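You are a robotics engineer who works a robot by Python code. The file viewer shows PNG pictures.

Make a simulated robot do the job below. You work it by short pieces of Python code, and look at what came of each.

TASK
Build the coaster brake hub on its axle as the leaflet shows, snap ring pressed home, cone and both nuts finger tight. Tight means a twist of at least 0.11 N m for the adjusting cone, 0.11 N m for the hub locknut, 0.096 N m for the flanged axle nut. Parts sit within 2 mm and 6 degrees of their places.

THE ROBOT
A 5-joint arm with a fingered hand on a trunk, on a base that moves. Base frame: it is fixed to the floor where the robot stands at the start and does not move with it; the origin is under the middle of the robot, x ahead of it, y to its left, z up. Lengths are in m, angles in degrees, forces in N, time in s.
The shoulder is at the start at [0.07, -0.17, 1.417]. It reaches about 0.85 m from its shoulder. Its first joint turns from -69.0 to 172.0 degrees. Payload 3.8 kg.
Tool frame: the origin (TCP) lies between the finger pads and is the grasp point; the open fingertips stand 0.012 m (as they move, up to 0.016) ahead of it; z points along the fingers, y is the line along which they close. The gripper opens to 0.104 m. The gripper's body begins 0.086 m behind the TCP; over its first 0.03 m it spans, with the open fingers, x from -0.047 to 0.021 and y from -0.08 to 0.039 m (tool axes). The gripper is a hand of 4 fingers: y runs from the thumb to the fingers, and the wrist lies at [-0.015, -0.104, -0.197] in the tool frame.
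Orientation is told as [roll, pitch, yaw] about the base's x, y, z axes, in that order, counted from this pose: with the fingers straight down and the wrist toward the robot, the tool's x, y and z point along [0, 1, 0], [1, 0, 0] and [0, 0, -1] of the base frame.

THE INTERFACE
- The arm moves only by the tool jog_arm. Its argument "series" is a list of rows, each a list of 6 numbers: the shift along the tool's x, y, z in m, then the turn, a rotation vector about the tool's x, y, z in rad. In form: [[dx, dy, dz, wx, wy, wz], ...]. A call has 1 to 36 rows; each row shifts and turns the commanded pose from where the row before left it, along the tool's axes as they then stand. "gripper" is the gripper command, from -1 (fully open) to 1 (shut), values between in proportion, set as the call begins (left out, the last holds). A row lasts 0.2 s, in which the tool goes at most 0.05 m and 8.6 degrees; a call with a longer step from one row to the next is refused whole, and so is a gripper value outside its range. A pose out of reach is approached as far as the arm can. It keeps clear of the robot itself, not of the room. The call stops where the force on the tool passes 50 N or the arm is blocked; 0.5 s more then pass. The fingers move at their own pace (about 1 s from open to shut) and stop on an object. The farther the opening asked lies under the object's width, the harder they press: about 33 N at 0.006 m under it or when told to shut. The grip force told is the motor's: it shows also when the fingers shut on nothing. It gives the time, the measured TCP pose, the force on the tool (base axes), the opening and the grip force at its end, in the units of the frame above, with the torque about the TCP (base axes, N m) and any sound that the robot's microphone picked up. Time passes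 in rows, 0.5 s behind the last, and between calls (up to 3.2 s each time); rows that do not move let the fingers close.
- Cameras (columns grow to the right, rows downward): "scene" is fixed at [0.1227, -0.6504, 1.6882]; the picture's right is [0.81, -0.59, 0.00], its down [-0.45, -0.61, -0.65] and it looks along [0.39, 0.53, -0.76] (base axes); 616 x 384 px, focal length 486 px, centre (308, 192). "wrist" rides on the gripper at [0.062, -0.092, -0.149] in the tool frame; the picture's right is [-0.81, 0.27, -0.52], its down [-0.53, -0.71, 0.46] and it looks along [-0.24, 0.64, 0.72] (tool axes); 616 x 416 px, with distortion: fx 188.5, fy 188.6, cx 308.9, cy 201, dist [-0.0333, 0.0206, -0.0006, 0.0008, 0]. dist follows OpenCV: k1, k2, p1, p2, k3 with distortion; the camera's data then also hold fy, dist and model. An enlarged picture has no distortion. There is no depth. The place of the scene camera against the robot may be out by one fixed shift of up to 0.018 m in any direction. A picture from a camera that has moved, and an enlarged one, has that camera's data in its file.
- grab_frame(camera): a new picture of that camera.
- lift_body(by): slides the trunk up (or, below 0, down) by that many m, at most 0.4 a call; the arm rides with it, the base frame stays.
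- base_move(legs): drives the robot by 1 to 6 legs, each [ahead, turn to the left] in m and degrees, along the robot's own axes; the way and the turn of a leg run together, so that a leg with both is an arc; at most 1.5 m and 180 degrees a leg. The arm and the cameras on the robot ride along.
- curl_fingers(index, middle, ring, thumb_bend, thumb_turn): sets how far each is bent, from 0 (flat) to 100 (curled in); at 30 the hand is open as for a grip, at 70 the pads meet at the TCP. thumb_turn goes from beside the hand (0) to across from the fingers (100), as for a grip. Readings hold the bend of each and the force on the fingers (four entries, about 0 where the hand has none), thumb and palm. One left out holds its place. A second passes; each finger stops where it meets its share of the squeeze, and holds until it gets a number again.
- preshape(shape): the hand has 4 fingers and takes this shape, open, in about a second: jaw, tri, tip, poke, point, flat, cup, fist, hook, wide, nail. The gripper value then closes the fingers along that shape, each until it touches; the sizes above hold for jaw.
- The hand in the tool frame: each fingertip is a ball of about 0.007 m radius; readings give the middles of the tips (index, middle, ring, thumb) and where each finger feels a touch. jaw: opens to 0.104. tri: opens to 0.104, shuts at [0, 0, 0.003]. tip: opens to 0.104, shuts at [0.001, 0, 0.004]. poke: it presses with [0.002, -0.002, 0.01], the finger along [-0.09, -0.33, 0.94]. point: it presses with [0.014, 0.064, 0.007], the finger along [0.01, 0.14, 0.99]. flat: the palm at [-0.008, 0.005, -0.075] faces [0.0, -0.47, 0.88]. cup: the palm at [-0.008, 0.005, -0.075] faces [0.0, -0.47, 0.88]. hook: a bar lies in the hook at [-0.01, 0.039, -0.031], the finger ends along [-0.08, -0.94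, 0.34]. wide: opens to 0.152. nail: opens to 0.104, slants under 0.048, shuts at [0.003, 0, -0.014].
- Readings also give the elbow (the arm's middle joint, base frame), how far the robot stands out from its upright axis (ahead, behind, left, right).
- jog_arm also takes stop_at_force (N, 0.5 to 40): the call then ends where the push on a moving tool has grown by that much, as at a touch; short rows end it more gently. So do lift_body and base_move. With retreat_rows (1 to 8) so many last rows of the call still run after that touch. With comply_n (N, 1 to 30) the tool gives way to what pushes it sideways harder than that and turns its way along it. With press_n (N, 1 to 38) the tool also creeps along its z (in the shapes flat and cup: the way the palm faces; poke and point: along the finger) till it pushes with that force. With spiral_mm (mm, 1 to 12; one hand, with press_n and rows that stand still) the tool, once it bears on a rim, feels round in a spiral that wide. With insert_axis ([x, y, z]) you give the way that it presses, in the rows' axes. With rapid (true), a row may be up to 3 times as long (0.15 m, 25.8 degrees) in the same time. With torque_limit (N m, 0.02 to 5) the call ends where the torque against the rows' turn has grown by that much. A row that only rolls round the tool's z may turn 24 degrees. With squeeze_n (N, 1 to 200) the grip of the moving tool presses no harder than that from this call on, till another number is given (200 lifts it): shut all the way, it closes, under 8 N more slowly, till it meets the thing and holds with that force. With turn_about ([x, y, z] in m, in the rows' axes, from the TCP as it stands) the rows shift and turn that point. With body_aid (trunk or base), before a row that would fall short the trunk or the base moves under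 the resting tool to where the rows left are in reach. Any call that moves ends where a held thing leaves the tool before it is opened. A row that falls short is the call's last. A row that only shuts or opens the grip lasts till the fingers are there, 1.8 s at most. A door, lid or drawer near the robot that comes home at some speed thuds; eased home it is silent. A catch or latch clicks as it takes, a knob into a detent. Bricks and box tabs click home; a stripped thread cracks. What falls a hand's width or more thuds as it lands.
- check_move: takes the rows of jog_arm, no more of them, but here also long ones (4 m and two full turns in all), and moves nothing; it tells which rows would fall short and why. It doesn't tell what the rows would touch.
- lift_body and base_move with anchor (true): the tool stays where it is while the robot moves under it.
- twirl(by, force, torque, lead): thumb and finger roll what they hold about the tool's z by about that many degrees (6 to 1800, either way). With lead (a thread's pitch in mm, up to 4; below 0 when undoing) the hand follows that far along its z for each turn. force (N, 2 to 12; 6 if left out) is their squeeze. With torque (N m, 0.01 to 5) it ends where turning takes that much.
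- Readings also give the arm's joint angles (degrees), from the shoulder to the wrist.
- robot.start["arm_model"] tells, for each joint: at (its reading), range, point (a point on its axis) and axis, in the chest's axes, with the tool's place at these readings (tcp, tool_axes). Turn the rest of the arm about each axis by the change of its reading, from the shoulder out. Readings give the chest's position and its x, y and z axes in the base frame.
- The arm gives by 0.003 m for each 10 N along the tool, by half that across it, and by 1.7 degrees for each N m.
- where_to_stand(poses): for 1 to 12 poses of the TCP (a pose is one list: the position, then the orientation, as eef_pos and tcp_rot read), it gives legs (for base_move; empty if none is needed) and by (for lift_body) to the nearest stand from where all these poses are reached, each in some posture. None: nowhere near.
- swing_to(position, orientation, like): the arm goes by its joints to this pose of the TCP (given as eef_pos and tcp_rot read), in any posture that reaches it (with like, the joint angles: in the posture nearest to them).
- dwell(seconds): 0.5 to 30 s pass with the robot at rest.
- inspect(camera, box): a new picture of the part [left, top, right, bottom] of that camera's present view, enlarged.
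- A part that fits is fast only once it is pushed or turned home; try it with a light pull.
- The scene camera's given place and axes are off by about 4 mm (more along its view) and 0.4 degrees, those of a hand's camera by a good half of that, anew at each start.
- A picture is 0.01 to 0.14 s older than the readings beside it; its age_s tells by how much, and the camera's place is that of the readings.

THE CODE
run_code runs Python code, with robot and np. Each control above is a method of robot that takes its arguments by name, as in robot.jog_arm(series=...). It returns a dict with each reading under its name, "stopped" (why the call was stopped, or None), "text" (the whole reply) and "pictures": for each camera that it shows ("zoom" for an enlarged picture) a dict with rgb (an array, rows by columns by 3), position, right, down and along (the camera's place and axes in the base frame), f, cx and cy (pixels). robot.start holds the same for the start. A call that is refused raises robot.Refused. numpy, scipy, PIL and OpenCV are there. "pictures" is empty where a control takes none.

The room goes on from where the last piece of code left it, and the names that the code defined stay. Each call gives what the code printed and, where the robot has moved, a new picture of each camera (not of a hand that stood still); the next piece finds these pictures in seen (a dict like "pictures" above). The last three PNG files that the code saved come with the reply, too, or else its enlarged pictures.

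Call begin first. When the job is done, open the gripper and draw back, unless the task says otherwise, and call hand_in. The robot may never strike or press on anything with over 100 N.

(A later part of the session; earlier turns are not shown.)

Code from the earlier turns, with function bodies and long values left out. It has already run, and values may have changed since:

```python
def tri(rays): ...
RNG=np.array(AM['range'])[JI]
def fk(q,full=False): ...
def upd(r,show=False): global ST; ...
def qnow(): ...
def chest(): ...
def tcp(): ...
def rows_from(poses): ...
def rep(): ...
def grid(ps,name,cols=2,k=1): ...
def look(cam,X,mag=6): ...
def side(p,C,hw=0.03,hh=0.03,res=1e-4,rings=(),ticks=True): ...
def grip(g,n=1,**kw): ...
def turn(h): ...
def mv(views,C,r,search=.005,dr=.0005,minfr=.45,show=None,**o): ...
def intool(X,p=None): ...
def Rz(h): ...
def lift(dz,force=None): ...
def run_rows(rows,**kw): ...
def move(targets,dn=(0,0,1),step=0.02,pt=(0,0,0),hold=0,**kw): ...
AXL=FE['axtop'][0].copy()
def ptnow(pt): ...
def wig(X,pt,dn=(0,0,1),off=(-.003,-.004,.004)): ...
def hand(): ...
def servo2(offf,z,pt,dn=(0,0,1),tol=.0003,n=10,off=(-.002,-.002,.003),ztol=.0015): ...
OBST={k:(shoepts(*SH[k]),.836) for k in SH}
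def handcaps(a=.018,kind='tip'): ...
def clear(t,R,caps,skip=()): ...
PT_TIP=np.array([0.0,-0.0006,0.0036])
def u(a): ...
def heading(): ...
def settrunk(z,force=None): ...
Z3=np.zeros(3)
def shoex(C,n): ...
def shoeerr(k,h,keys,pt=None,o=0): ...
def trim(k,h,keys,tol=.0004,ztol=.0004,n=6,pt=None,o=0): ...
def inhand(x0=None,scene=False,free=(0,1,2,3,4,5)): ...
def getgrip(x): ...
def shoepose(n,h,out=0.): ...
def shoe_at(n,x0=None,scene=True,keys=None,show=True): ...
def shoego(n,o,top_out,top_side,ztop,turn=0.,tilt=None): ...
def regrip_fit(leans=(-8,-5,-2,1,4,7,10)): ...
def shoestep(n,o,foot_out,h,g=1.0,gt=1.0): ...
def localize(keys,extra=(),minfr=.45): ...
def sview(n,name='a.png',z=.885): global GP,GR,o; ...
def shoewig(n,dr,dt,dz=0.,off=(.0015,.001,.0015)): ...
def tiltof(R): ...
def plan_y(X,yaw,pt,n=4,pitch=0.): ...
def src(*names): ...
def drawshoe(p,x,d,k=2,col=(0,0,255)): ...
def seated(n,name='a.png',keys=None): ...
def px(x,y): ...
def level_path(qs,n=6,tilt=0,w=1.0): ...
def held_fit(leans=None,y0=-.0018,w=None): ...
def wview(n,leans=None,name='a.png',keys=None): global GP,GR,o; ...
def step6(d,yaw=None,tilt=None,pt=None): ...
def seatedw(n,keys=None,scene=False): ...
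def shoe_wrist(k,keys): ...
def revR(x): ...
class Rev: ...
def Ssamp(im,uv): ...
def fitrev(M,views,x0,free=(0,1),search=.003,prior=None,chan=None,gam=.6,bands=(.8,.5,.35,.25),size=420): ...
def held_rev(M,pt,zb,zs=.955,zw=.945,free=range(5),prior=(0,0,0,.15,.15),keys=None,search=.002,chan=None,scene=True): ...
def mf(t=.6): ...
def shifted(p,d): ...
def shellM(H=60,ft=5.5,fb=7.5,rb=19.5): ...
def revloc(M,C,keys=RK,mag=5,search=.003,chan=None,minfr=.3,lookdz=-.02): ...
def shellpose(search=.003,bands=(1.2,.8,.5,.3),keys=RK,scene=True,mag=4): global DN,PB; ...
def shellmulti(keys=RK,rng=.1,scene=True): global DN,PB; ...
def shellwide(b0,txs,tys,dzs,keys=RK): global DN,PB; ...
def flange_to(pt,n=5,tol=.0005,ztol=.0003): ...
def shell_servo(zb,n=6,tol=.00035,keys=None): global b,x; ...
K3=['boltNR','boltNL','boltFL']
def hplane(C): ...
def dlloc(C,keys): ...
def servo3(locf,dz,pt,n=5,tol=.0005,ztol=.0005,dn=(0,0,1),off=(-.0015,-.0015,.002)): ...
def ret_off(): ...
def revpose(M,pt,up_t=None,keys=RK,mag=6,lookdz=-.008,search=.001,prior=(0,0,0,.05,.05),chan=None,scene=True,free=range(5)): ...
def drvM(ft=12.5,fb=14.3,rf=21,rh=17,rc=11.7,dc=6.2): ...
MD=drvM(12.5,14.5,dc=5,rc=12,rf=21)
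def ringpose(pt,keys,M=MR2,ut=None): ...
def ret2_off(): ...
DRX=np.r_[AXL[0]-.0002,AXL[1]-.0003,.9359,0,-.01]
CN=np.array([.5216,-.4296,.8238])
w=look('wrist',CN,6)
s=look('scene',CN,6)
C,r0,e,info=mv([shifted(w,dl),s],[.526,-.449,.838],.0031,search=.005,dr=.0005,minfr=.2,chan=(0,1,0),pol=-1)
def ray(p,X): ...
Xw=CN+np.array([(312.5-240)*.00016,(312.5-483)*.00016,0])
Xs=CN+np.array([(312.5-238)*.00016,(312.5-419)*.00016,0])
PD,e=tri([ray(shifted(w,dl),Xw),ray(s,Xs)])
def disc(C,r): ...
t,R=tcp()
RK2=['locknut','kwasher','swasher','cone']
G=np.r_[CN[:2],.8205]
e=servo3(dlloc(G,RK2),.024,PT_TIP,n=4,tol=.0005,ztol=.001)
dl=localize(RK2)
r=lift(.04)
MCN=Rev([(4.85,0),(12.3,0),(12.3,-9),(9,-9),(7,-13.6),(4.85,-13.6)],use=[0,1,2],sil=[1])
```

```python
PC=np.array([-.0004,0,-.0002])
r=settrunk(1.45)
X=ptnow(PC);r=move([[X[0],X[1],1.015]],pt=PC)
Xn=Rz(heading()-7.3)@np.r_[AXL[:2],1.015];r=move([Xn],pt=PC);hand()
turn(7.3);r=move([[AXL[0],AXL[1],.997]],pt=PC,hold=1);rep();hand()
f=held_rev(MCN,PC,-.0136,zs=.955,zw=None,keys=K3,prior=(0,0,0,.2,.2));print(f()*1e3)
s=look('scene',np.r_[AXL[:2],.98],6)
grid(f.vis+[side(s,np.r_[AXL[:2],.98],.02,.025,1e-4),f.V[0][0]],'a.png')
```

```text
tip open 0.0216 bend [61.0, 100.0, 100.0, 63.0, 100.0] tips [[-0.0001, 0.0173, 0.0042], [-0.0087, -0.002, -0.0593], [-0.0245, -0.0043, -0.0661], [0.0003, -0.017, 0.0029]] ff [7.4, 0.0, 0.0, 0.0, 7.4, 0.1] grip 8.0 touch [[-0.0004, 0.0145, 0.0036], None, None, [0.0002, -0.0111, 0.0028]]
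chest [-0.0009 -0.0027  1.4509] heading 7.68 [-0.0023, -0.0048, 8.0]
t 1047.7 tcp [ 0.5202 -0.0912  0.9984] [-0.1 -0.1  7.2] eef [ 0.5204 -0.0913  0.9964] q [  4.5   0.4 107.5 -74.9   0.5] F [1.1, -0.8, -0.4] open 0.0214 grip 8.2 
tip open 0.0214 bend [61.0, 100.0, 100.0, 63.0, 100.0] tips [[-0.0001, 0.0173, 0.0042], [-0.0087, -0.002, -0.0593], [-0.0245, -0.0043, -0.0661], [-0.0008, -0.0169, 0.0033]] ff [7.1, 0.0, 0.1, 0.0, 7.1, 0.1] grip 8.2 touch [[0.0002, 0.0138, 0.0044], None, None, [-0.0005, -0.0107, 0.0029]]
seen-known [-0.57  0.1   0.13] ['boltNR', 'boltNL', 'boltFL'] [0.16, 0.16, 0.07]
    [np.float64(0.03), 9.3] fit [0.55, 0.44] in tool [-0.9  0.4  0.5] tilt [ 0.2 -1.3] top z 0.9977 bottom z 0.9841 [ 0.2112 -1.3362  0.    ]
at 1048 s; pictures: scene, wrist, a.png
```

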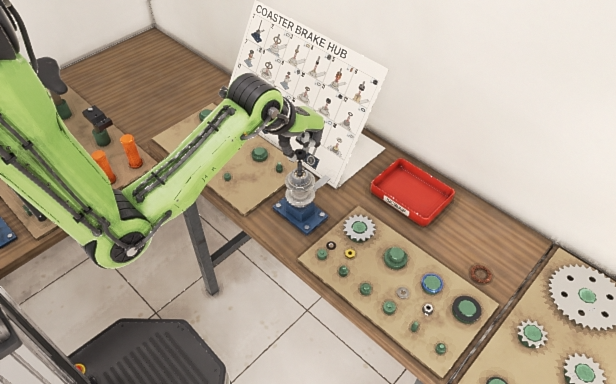

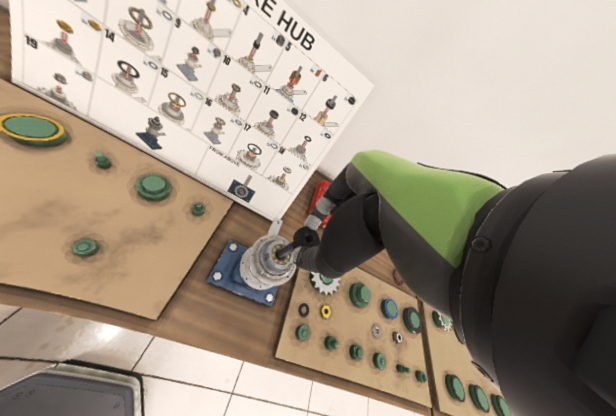

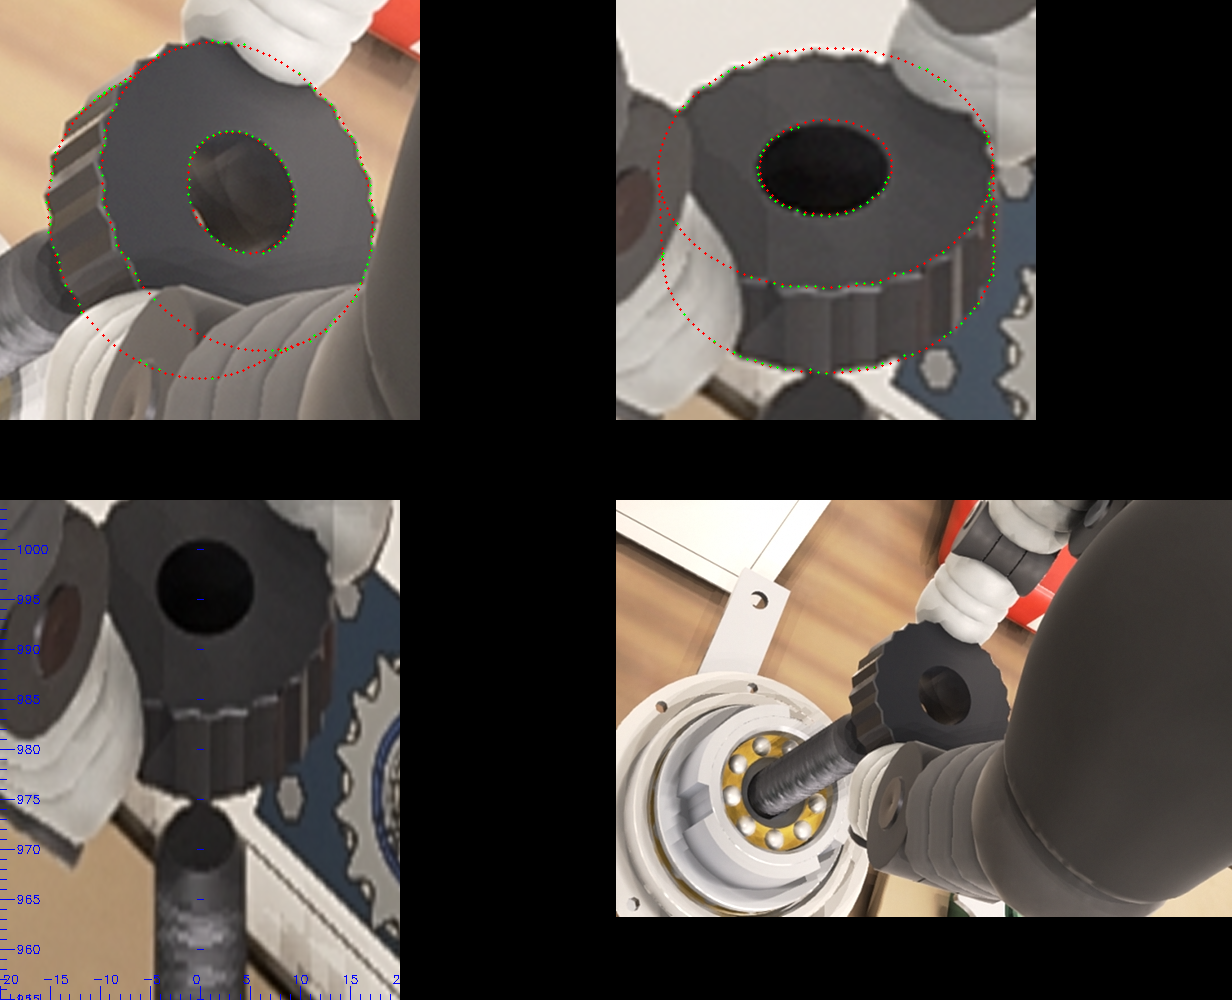

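```python
PC=f.st['pt'].copy()
o=servo2(f,.988,PC,tol=.0003,n=8)
F0=mf(.6)
r=lift(-.012,2.5);print(r['stopped']);hand();print(f()*1e3,mf(.6)-F0)
grid(f.vis+[f.V[0][0],f.V[1][0]],'a.png')
```

```text
seen-known [-0.6   0.09  0.16] ['boltNR', 'boltNL', 'boltFL'] [0.18, 0.19, 0.06]
    [np.float64(0.03), 9.3] fit [0.54, 0.45] in tool [-0.9  0.4  0.5] tilt [ 0.2 -1.5] top z 0.9977 bottom z 0.9841   off [ 0.23 -1.33] z 0.9978
seen-known [-0.93  0.31  0.04] ['boltNR', 'boltNL', 'boltFL'] [0.14, 0.15, 0.08]
    [np.float64(0.03), 9.3] fit [0.58, 0.47] in tool [-0.7  0.2  0.2] tilt [ 0.2 -1.4] top z 0.9885 bottom z 0.975   off [-0.3  -0.68] z 0.9883
seen-known [-0.21  0.64  0.18] ['boltNR', 'boltNL', 'boltFL'] [0.11, 0.16, 0.08]
    [np.float64(0.03), 9.3] fit [0.56, 0.46] in tool [-0.8  0.3  0.4] tilt [ 0.3 -2. ] top z 0.9878 bottom z 0.9742   off [-0.02 -0.86] z 0.9879
seen-known [-1.17  0.58 -0.33] ['boltNR', 'boltNL', 'boltFL'] [0.17, 0.1, 0.08]
    [np.float64(0.03), 9.3] fit [0.5, 0.44] in tool [-0.9  0.2  0.4] tilt [ 0.8 -1.8] top z 0.988 bottom z 0.9745   off [ 0.06 -0.03] z 0.9876
None
tip open 0.0214 bend [61.0, 100.0, 100.0, 63.0, 100.0] tips [[-0.0001, 0.0173, 0.0042], [-0.0087, -0.002, -0.0593], [-0.0245, -0.0043, -0.0661], [-0.0008, -0.0169, 0.0033]] ff [7.4, 0.1, 0.1, 0.0, 7.1, 0.0] grip 7.8 touch [[0.0006, 0.0138, 0.0047], None, None, [-0.0009, -0.0111, 0.0027]]
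seen-known [ 0.12  0.65 -1.3 ] ['boltNR', 'boltNL', 'boltFL'] [0.09, 0.1, 0.04]
    [np.float64(0.03), 9.3] fit [0.6, 0.54] in tool [-0.7  0.3  0.2] tilt [ 0.6 -0.4] top z 0.9763 bottom z 0.9627 [-0.0199 -0.411  -0.    ] [ 0.39 -0.22 -0.44]
at 1053 s; pictures: scene, wrist, a.png
```

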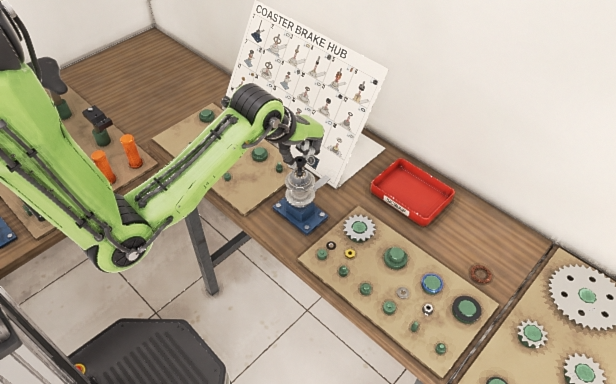

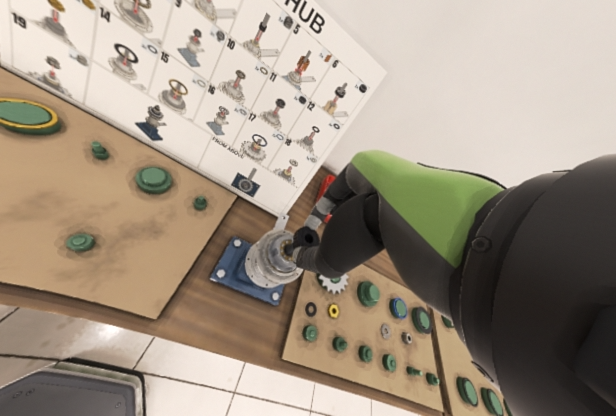

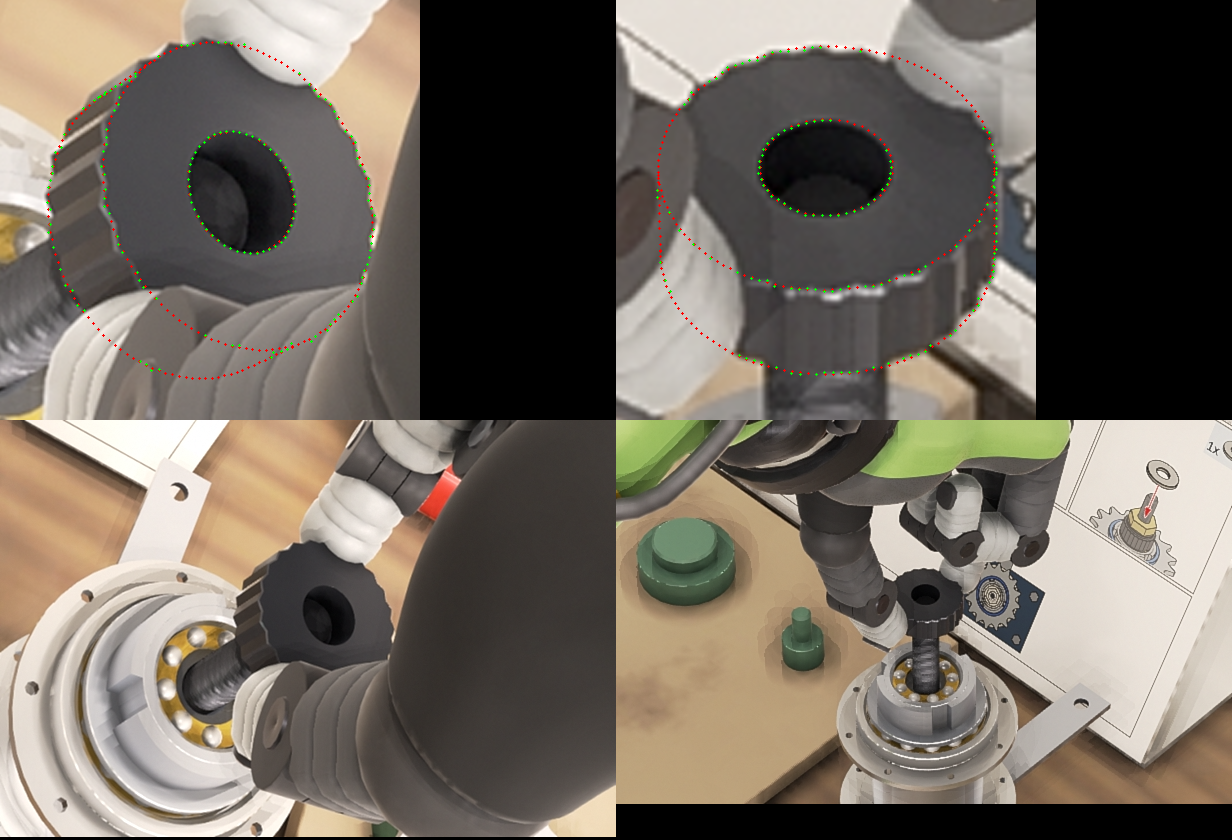

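```python
for i in range(3):
    r=lift(-.011,2.5);print(r['stopped']);hand();o=f();print(o*1e3,mf(.6)-F0)
    if r['stopped']: break
grid(f.vis+[f.V[0][0],f.V[1][0]],'a.png')
```

```text
None
tip open 0.0214 bend [61.0, 100.0, 100.0, 63.0, 100.0] tips [[-0.0001, 0.0173, 0.0042], [-0.0087, -0.002, -0.0593], [-0.0245, -0.0043, -0.0661], [-0.0008, -0.0169, 0.0033]] ff [7.6, 0.0, 0.1, 0.1, 7.0, 0.1] grip 8.3 touch [[0.0002, 0.0144, 0.0044], None, None, [-0.0012, -0.0115, 0.0026]]
seen-known [ 0.69 -0.19 -0.26] ['boltNR', 'boltNL', 'boltFL'] [0.04, 0.08, 0.05]
    [np.float64(-1.67), 9.7] fit [0.47, 0.43] in tool [-0.8  0.5  0.5] tilt [ 0.1 -0.2] top z 0.965 bottom z 0.9514 [ 0.0621 -0.4269 -0.    ] [0.19 0.01 0.12]
None
tip open 0.0214 bend [61.0, 100.0, 100.0, 63.0, 100.0] tips [[-0.0001, 0.0173, 0.0042], [-0.0087, -0.002, -0.0593], [-0.0245, -0.0043, -0.0661], [-0.0008, -0.0169, 0.0033]] ff [7.4, 0.0, 0.1, 0.0, 7.3, 0.0] grip 7.8 touch [[0.0001, 0.0138, 0.004], None, None, [-0.0018, -0.0109, 0.0031]]
seen-known [ 0.67  0.77 -1.31] ['boltNR', 'boltNL', 'boltFL'] [0.07, 0.08, 0.06]
    [np.float64(0.53), 9.5] fit [0.46, 0.41] in tool [-0.6 -0.  -0.2] tilt [ 0.5 -0.1] top z 0.9543 bottom z 0.9407 [-0.2877 -0.2065 -0.    ] [-0.17 -0.28 -0.09]
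the force on the tool changed by as much as was asked; the commanded pose is now the measured one
tip open 0.0214 bend [61.0, 100.0, 100.0, 63.0, 100.0] tips [[-0.0001, 0.0173, 0.0042], [-0.0087, -0.002, -0.0593], [-0.0245, -0.0043, -0.0661], [-0.0008, -0.0169, 0.0033]] ff [7.9, 0.0, 0.0, 0.0, 7.1, 0.1] grip 8.2 touch [[0.0005, 0.0141, 0.0037], None, None, [-0.0008, -0.0111, 0.0026]]
seen-known [ 0.84 -0.13 -0.49] ['boltNR', 'boltNL', 'boltFL'] [0.1, 0.1, 0.01]
    [np.float64(-5.28), 9.1] fit [0.47, 0.44] in tool [-0.8  0.6  0.2] tilt [-0.1 -1.2] top z 0.9502 bottom z 0.9366 [ 0.436  -0.1602 -0.    ] [ 0.26 -0.16  0.95]
at 1058 s; pictures: scene, wrist, a.png
```

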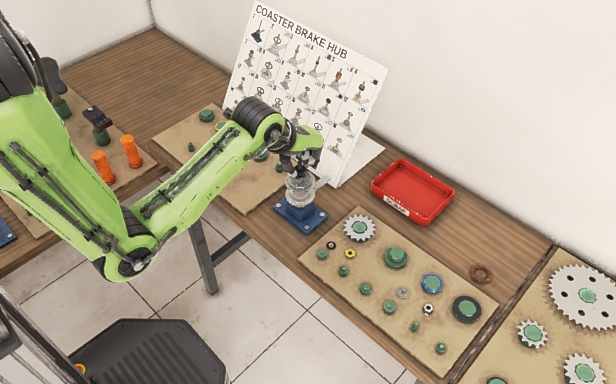

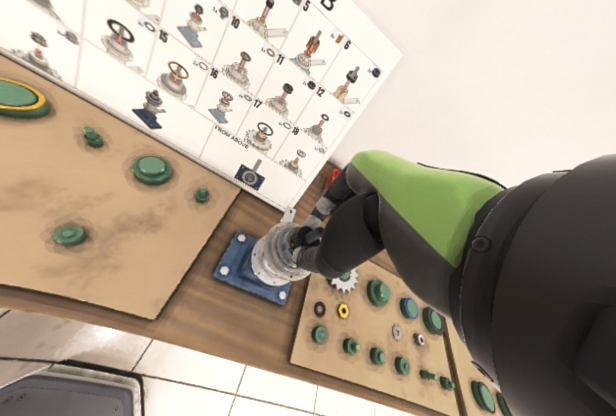

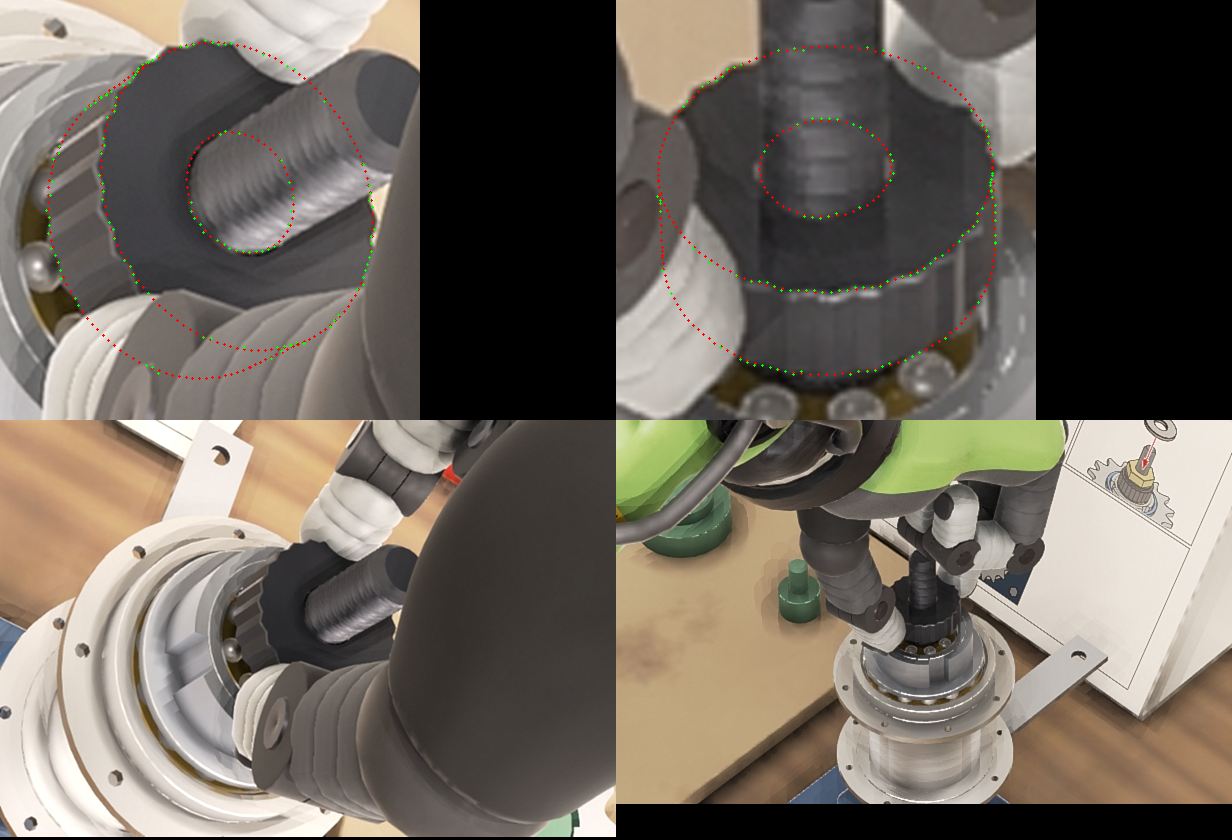

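```python
def conez(z0=.948,zs=.963):
    dl=localize(K3);C=np.r_[AXL[:2],z0];V=[(look('wrist',C-[0,0,.004],6),dl),(look('scene',C-[0,0,.004]),Z3)];b=[]
    for dz in (-.002,0,.002):
        x=fitrev(MCN,V,np.r_[C+[0,0,dz],0,0],free=range(5),search=.0006,prior=(.5,.5,0,.2,.2),bands=(1.2,.8,.5,.3));b.append((sum(fitrev.fr),x,fitrev.fr,fitrev.vis))
    _,x,fr,conez.vis=max(b,key=lambda v:v[0]);conez.V=V
    print('   cone',fr,'off',((x[:2]-AXL[:2])*1e3).round(2),'top',round(x[2],4),'tilt',np.degrees(x[3:]).round(1),'in tool',(intool(x[:3]+dl)*1e3).round(1));return x
r=upd(robot.twirl(by=180,force=6,torque=.08));print(r['text'][:700]);print([k for k in r]);hand();rep()
x=conez(.95);grid(conez.vis+[conez.V[0][0],conez.V[1][0]],'a.png')
```

```text
time: 1068.6
eef_pos: [0.5212, -0.0903, 0.9495]
tcp_rot: [0.2, 0.3, 7.2]
ft_force: [-1.6, -0.1, 0.5]
ft_torque: [-0.01, -0.04, 0.03]
opening: 0.0303
grip_force: 0.0
shape: tip
bend: [59.0, 96.0, 98.0, 62.0, 100.0]
finger forces: [0.0, 0.0, 0.0, 0.0, 0.1, 0.1]
fingertips: [[0.0051, 0.0207, 0.0028], [-0.0088, -0.0024, -0.051], [-0.0248, -0.0062, -0.0587], [-0.0064, -0.0199, 0.0021]]
joint angles: [4.5, 0.2, 0.0, 105.8, 0.0, -73.6, 0.5]
elbow: [0.1467, -0.1568, 1.0775]
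trunk travel left (down, up): [-0.867, 0.073]
robot x, y, heading: [-0.0023, -0.0048, 7.9]
stands out: [0.554, 0.272, 0.309, 0.309]
chest position: [-0.0007, -0.0035, 1.4131]
chest axes: [[0.9911, 0.133, 0.0], [-0.133, 0.9911, 0.
['stopped', 'text', 'time', 'eef_pos', 'tcp_rot', 'ft_force', 'ft_torque', 'opening', 'grip_force', 'shape', 'bend', 'finger forces', 'fingertips', 'joint angles', 'elbow', 'trunk travel left (down, up)', 'robot x, y, heading', 'stands out', 'chest position', 'chest axes', 'fingers rolled', 'strokes', 'pictures']
tip open 0.0303 bend [59.0, 96.0, 98.0, 62.0, 100.0] tips [[0.0051, 0.0207, 0.0028], [-0.0088, -0.0024, -0.051], [-0.0248, -0.0062, -0.0587], [-0.0064, -0.0199, 0.0021]] ff [0.0, 0.0, 0.0, 0.0, 0.1, 0.1] grip 0.0 touch None
t 1068.6 tcp [ 0.5213 -0.0905  0.9497] [0.1 0.3 7.2] eef [ 0.5212 -0.0903  0.9495] q [  4.5   0.2 105.8 -73.6   0.5] F [-1.6, -0.1, 0.5] open 0.0303 grip 0.0 
seen-known [ 0.49 -0.22 -0.53] ['boltNR', 'boltNL', 'boltFL'] [0.1, 0.14, 0.05]
   cone [0.47, 0.44] off [ 0.05 -0.2 ] top 0.9496 tilt [-0.3 -0.5] in tool [-0.7  0.5  0.6]
at 1069 s; pictures: scene, wrist, a.png
```

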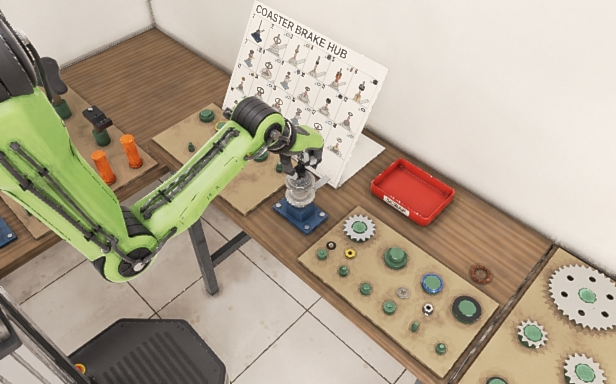

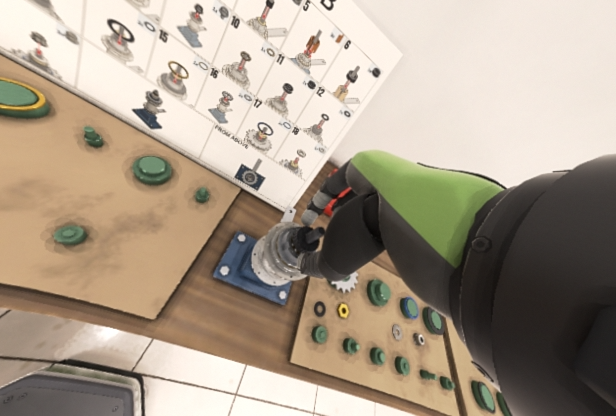

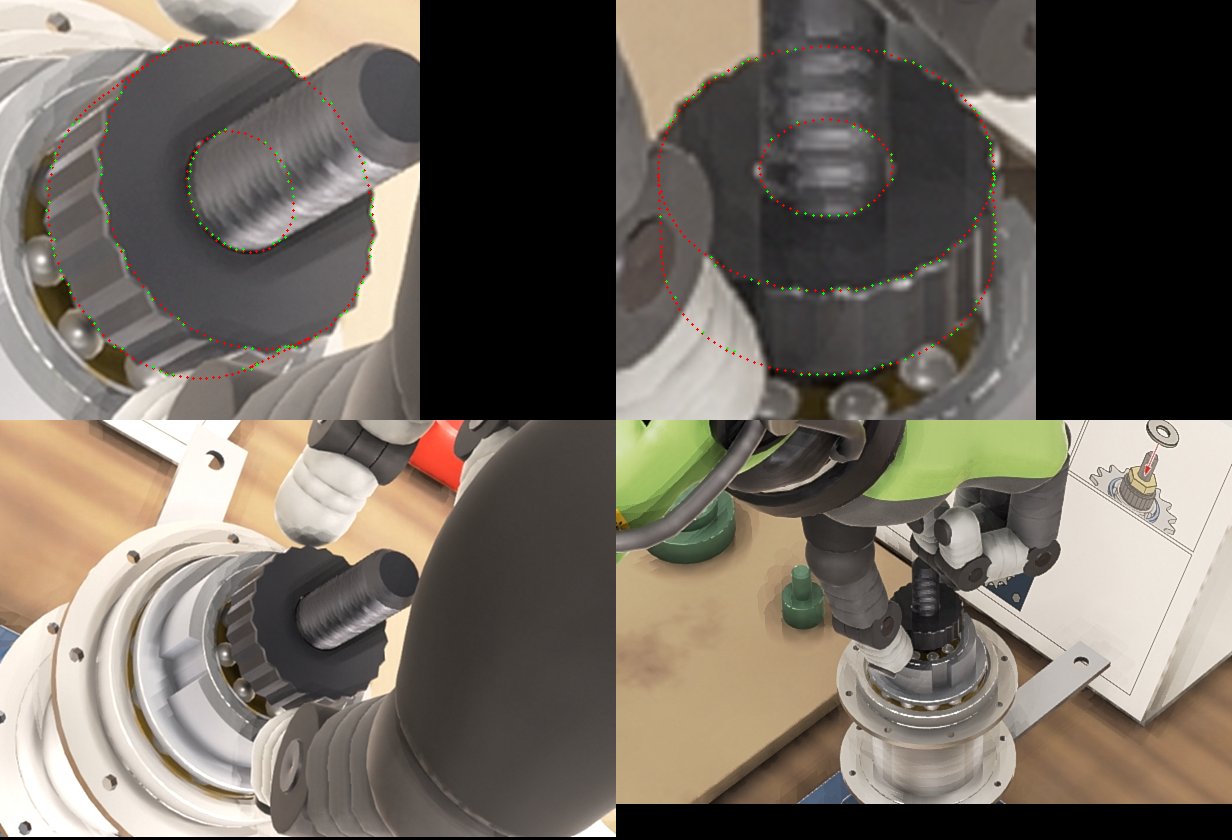

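```python
print(r['text'][700:])
def tw(**k):
    r=upd(robot.twirl(**k));t=r['text'];print('twirl',k,'->',t[t.index('chest axes'):].split('\n',1)[1].replace('\n',' | '),'| stopped',r['stopped'],'F',r['ft_force'],'T',r['ft_torque'],'t',r['time']);return r
r=tw(by=360,force=6,torque=.08);x=conez(.9486);hand()
grid(conez.vis,'a.png')
```

```text
0001], [0.0001, -0.0001, 1.0]]
fingers rolled: 179.0
strokes: 5
twirl {'by': 360, 'force': 6, 'torque': 0.08} -> fingers rolled: 358.0 | strokes: 9 | stopped None F [-0.5, 0.0, 0.2] T [0.02, -0.02, 0.0] t 1089.5
seen-known [ 0.42 -0.26 -0.49] ['boltNR', 'boltNL', 'boltFL'] [0.12, 0.13, 0.07]
   cone [0.41, 0.38] off [ 0.2  -0.29] top 0.9482 tilt [-1.1 -0.7] in tool [-1.   0.5  2. ]
tip open 0.0292 bend [58.0, 95.0, 97.0, 63.0, 100.0] tips [[0.0062, 0.0227, 0.0033], [-0.0082, -0.0028, -0.0511], [-0.0248, -0.0062, -0.0587], [-0.0074, -0.0208, 0.0027]] ff [0.0, 0.0, 0.1, 0.0, 0.0, 0.0] grip 0.0 touch None
at 1090 s; pictures: scene, wrist, a.png
```

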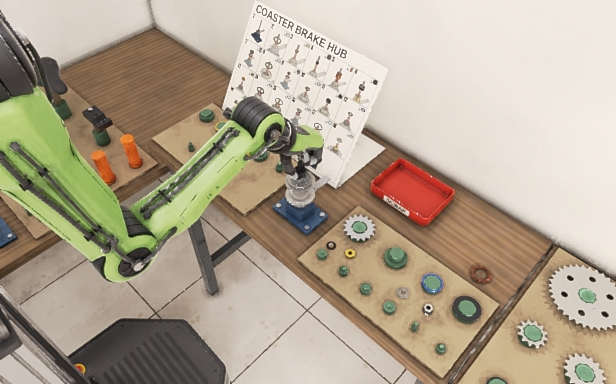

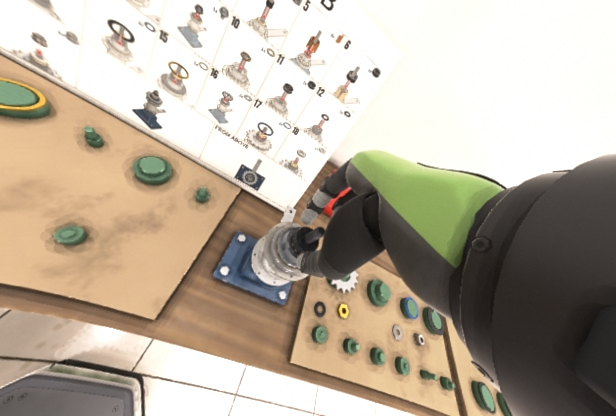

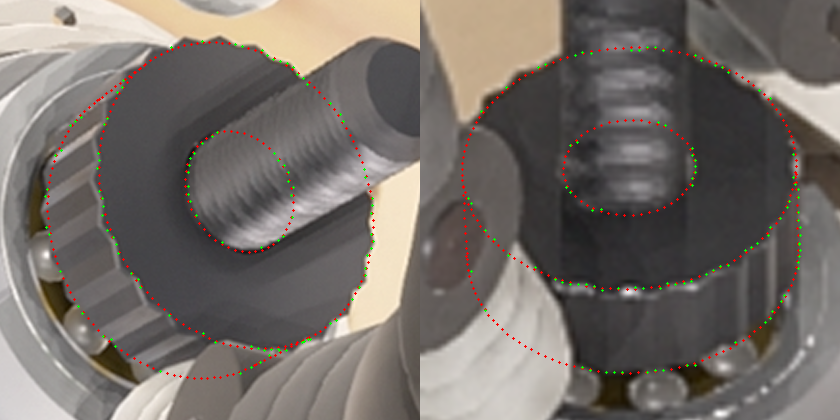

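```python
r=lift(-.002,2.5);print(r['stopped']);x=conez(.9482);hand()
r=tw(by=300,force=6,torque=.08);x=conez(.947);hand()
grid(conez.vis,'a.png')
```

```text
None
seen-known [ 0.25 -0.1  -0.94] ['boltNR', 'boltNL', 'boltFL'] [0.09, 0.08, 0.01]
   cone [0.51, 0.4] off [ 0.02 -0.13] top 0.9483 tilt [ 0.2 -0.8] in tool [-0.5  0.2 -0.1]
tip open 0.0291 bend [58.0, 93.0, 95.0, 59.0, 100.0] tips [[0.0003, 0.0225, 0.004], [-0.008, -0.003, -0.0473], [-0.0248, -0.0073, -0.0553], [0.0001, -0.0231, 0.0031]] ff [0.0, 0.0, 0.0, 0.0, 0.0, 0.1] grip 0.0 touch None
twirl {'by': 300, 'force': 6, 'torque': 0.08} -> fingers rolled: 301.0 | strokes: 8 | stopped None F [-0.4, 0.5, 0.9] T [0.03, 0.02, -0.01] t 1108.9
seen-known [ 0.3  -0.15 -1.  ] ['boltNR', 'boltNL', 'boltFL'] [0.09, 0.07, 0.03]
   cone [0.48, 0.44] off [ 0.07 -0.11] top 0.9472 tilt [ 0.3 -2. ] in tool [-0.6  0.4  1. ]
tip open 0.0267 bend [59.0, 96.0, 98.0, 62.0, 100.0] tips [[0.0042, 0.0217, 0.0039], [-0.0075, -0.0033, -0.0511], [-0.0248, -0.0063, -0.0589], [-0.0045, -0.0211, 0.0026]] ff [0.0, 0.0, 0.1, 0.0, 0.1, 0.1] grip 0.1 touch None
at 1109 s; pictures: scene, wrist, a.png
```

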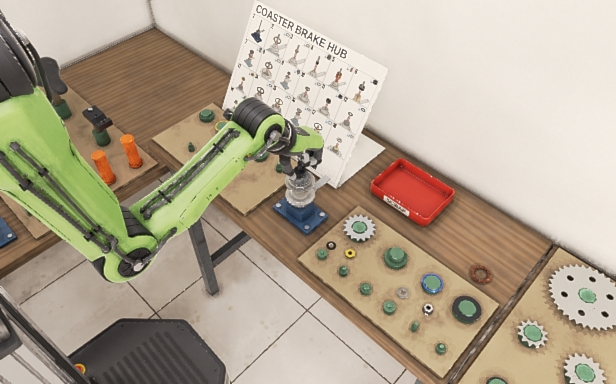

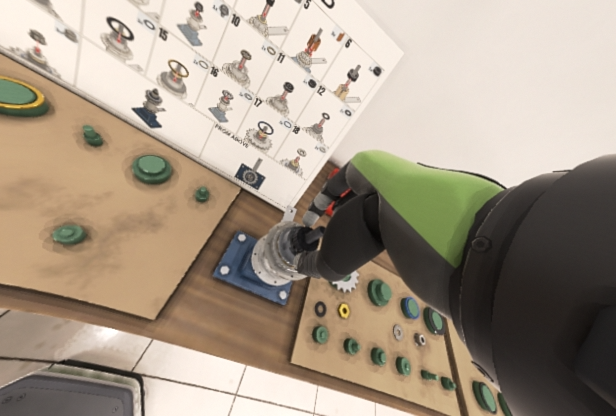

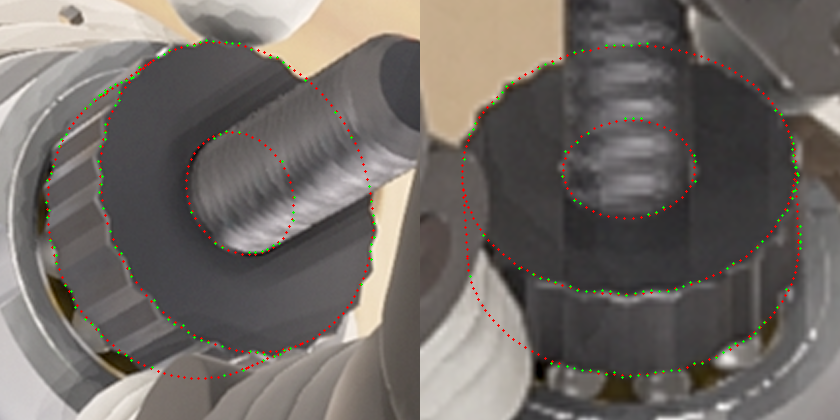

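```python
r=tw(by=300,force=6,torque=.08);x=conez(.946);hand()
grid(conez.vis,'a.png')
```

```text
twirl {'by': 300, 'force': 6, 'torque': 0.08} -> fingers rolled: 275.0 | strokes: 7 | stopped: it turns too hard, or the strokes slip, at about 0.03 N m | stopped it turns too hard, or the strokes slip, at about 0.03 N m F [0.2, -0.4, 0.7] T [-0.01, -0.04, -0.01] t 1151.4
seen-known [ 0.36 -0.25 -0.83] ['boltNR', 'boltNL', 'boltFL'] [0.11, 0.12, 0.03]
   cone [0.37, 0.44] off [ 0.35 -0.03] top 0.946 tilt [-0.2 -1.9] in tool [-12.9  -3.3   7.3]
tip open 0.0384 bend [54.0, 93.0, 95.0, 55.0, 100.0] tips [[-0.0004, 0.0262, 0.0048], [-0.0083, -0.0035, -0.048], [-0.0254, -0.0068, -0.0543], [0.0003, -0.0285, 0.0031]] ff [0.0, 0.0, 0.1, 0.0, 0.0, 0.0] grip 0.1 touch None
at 1151 s; pictures: scene, wrist, a.png
```

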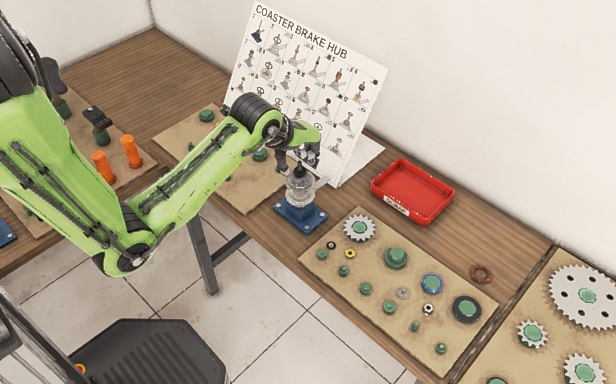

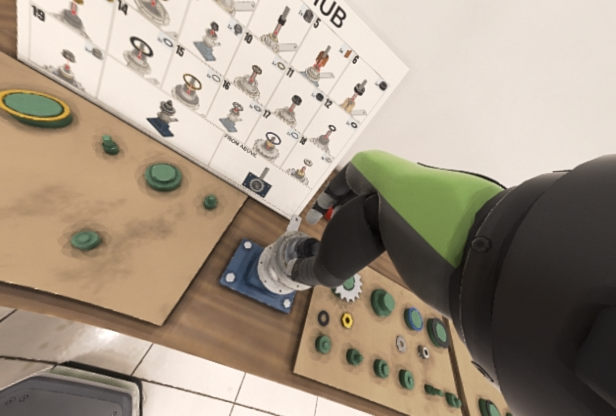

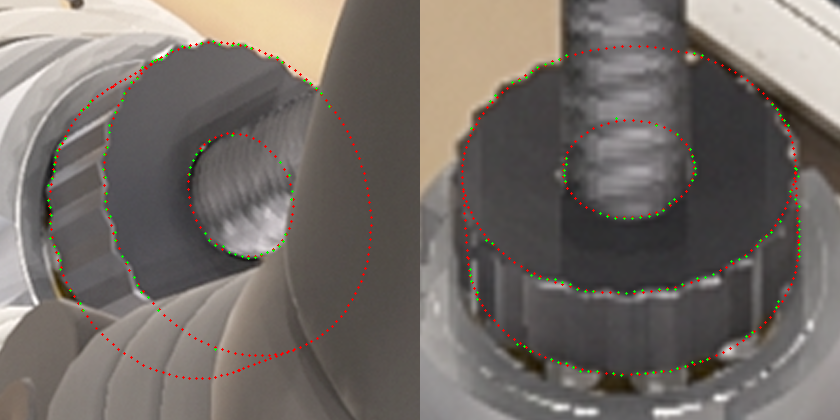

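```python
rep();print(r['text'][-400:])
r=upd(robot.dwell(seconds=1));print({k:v for k,v in r.items() if 'force' in k or 'torque' in k})
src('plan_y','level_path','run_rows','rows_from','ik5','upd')
V=conez.V
xs=fitrev(MD,V,DRX,free=range(5),search=.0006,prior=(0,0,0,.1,.1));print('driver',fitrev.fr,xs[:3]-[AXL[0],AXL[1],0],np.degrees(xs[3:]))
grid([V[0][0],V[1][0]],'a.png')
```

```text
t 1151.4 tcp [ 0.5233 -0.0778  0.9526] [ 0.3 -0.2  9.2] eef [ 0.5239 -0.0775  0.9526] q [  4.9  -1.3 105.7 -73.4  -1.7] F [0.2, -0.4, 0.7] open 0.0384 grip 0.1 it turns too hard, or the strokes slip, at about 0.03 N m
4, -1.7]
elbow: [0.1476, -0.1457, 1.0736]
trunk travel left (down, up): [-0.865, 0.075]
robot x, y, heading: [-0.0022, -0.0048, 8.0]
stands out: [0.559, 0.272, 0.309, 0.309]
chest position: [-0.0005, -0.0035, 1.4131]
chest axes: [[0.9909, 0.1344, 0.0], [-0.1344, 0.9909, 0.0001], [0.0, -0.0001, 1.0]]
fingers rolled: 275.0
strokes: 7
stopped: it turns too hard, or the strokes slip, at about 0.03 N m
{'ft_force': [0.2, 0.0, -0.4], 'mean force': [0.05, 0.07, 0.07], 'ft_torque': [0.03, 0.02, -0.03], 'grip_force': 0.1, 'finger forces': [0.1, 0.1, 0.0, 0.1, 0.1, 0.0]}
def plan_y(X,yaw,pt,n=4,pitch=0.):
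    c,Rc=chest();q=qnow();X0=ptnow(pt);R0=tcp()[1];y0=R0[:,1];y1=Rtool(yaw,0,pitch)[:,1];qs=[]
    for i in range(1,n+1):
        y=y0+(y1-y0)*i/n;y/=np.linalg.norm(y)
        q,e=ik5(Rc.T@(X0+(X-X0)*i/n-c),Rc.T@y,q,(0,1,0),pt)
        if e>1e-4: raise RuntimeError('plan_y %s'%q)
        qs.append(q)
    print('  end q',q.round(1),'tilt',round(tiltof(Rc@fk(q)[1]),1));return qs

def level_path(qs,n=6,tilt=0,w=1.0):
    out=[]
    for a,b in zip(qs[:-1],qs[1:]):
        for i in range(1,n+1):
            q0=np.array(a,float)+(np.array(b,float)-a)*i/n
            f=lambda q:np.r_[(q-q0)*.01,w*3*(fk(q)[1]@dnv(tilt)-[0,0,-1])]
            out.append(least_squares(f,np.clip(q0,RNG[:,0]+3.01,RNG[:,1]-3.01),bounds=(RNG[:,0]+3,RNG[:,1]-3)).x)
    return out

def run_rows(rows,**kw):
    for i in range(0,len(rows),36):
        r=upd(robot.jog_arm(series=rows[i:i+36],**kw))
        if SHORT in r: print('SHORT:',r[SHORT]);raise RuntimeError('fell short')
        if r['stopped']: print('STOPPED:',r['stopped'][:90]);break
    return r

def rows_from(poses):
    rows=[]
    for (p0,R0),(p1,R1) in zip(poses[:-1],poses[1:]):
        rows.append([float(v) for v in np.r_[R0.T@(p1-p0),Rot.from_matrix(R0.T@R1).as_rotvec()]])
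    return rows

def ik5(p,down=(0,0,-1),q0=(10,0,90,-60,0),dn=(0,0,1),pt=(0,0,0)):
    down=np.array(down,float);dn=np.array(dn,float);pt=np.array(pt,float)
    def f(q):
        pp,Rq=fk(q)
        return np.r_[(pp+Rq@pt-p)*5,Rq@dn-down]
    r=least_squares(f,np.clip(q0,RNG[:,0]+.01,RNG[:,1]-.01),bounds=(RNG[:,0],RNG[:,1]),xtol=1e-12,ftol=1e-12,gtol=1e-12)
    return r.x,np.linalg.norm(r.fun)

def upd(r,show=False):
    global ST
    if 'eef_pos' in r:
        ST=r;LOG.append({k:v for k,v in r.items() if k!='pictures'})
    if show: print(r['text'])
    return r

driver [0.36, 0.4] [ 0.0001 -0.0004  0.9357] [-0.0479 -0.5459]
at 1152 s; pictures: scene, wrist, a.png
```

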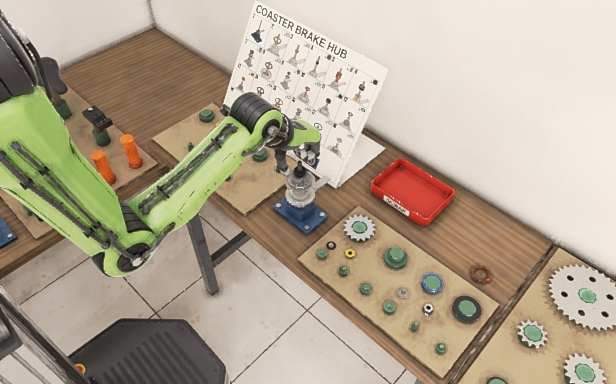

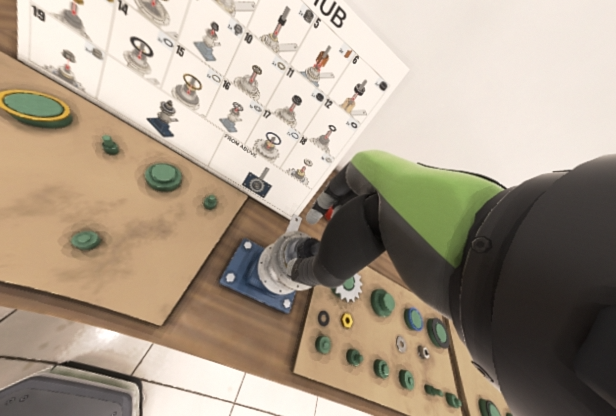

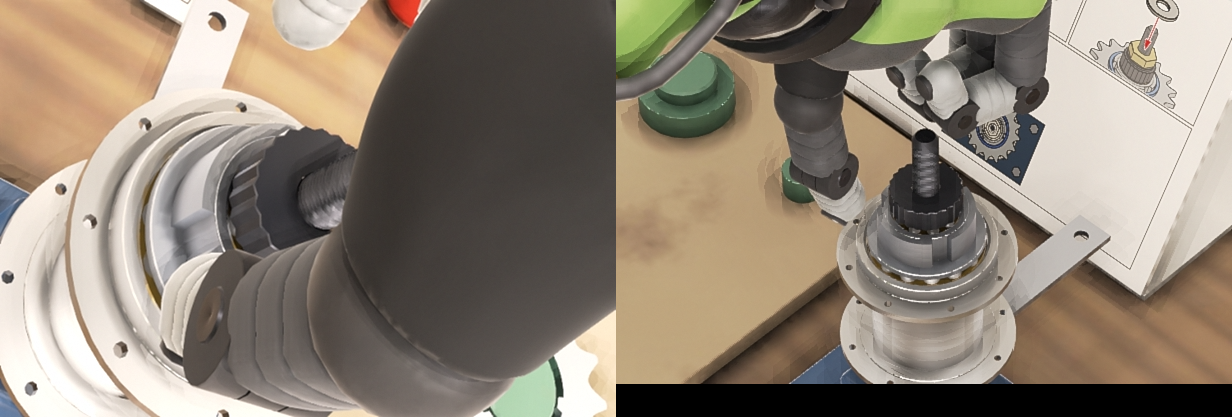

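```python
G=np.r_[AXL[:2],.9442]
for yaw in (40,30,22,15,7.4,0,-8,-15,-25):
    try:
        qs=plan_y(G,yaw,PT_TIP,n=6);R=chest()[1]@fk(qs[-1])[1];print(yaw,'axle dir in tool',(R.T@[0,0,1.]).round(3))
    except RuntimeError as ex: print(yaw,ex)
print(RNG)
```

```text
end q [  0.3  -3.3 107.6 -64.6 -41.9] tilt -24.5
40 axle dir in tool [-0.415  0.    -0.91 ]
  end q [  2.9  -2.  106.4 -69.6 -28.2] tilt -15.7
30 axle dir in tool [-0.271  0.    -0.963]
  end q [  4.   -1.2 105.8 -71.7 -17.9] tilt -9.8
22 axle dir in tool [-0.17  -0.    -0.985]
  end q [  4.4  -0.4 105.6 -72.6  -9.1] tilt -5.1
15 axle dir in tool [-0.088 -0.    -0.996]
  end q [  4.3   0.3 105.6 -72.8   0.4] tilt -0.1
7.4 axle dir in tool [-0.001  0.    -1.   ]
  end q [  3.6   1.  105.9 -72.3   9.6] tilt 4.8
0 axle dir in tool [ 0.084 -0.    -0.996]
  end q [  2.4   1.7 106.5 -70.7  19.7] tilt 10.4
-8 axle dir in tool [ 0.181  0.    -0.983]
  end q [  0.7   2.3 107.2 -68.2  28.9] tilt 15.9
-15 axle dir in tool [ 0.274  0.    -0.962]
  end q [ -2.8   3.1 108.1 -61.6  42.7] tilt 25.4
-25 axle dir in tool [ 0.429  0.    -0.903]
[[ -66.   170. ]
 [  -9.5  147. ]
 [   2.   144. ]
 [-115.   115. ]
 [-172.   172. ]]
at 1152 s; pictures: none, as the robot has not moved
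```

```python
def mt(n=6):
    T=[];F=[]
    for i in range(n):
        r=upd(robot.dwell(seconds=.5));T.append(r['ft_torque']);F.append(r['mean force'])
    return np.mean(T,0),np.mean(F,0)
def runq(qs,q0=None,hold=1,**kw):
    poses=[fk(qnow() if q0 is None else q0)]+[fk(q) for q in qs]
    return run_rows(rows_from(poses)+[[0]*6]*hold,**kw)
dl=localize(K3)
move([ptnow(PT_TIP)+[0,0,.002],G+dl+[0,0,.007]],pt=PT_TIP)
e=servo3(dlloc(G,K3),.005,PT_TIP,n=4,tol=.0004,ztol=.0006)
r=lift(-.005+e[2],2.5);print(r['stopped']);x=conez(.946);hand();print(mt())
grid([conez.V[0][0],conez.V[1][0]],'a.png')
```

```text
seen-known [ 0.29 -0.39 -0.8 ] ['boltNR', 'boltNL', 'boltFL'] [0.1, 0.09, 0.04]
seen-known [ 1.3   0.66 -1.06] ['boltNR', 'boltNL', 'boltFL'] [0.04, 0.05, 0.03]
   err [ 0.53  0.02 -1.44]
seen-known [ 1.37  1.38 -1.21] ['boltNR', 'boltNL', 'boltFL'] [0.12, 0.14, 0.11]
   err [ 0.03 -0.36 -0.94]
seen-known [ 2.2   1.37 -0.81] ['boltNR', 'boltNL', 'boltFL'] [0.09, 0.13, 0.06]
   err [-0.3  -0.56 -0.26]
seen-known [ 1.32  1.02 -1.17] ['boltNR', 'boltNL', 'boltFL'] [0.06, 0.1, 0.06]
   err [-0.49 -0.05 -0.33]
seen-known [ 1.35  0.58 -1.47] ['boltNR', 'boltNL', 'boltFL'] [0.14, 0.16, 0.06]
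   err [1.13 0.62 0.54]
None
seen-known [ 0.5  -0.45 -0.82] ['boltNR', 'boltNL', 'boltFL'] [0.12, 0.1, 0.08]
   cone [0.5, 0.42] off [ 0.3  -0.01] top 0.946 tilt [-0.4 -1.8] in tool [0.4 1.2 1.5]
tip open 0.0384 bend [54.0, 93.0, 95.0, 55.0, 100.0] tips [[-0.0004, 0.0262, 0.0048], [-0.0083, -0.0035, -0.048], [-0.0254, -0.0068, -0.0543], [0.0003, -0.0285, 0.0031]] ff [0.0, 0.0, 0.1, 0.1, 0.0, 0.0] grip 0.2 touch None
(array([ 0.0067,  0.005 , -0.0033]), array([-0.015 ,  0.1183, -0.0317]))
at 1160 s; pictures: scene, wrist, a.png
```

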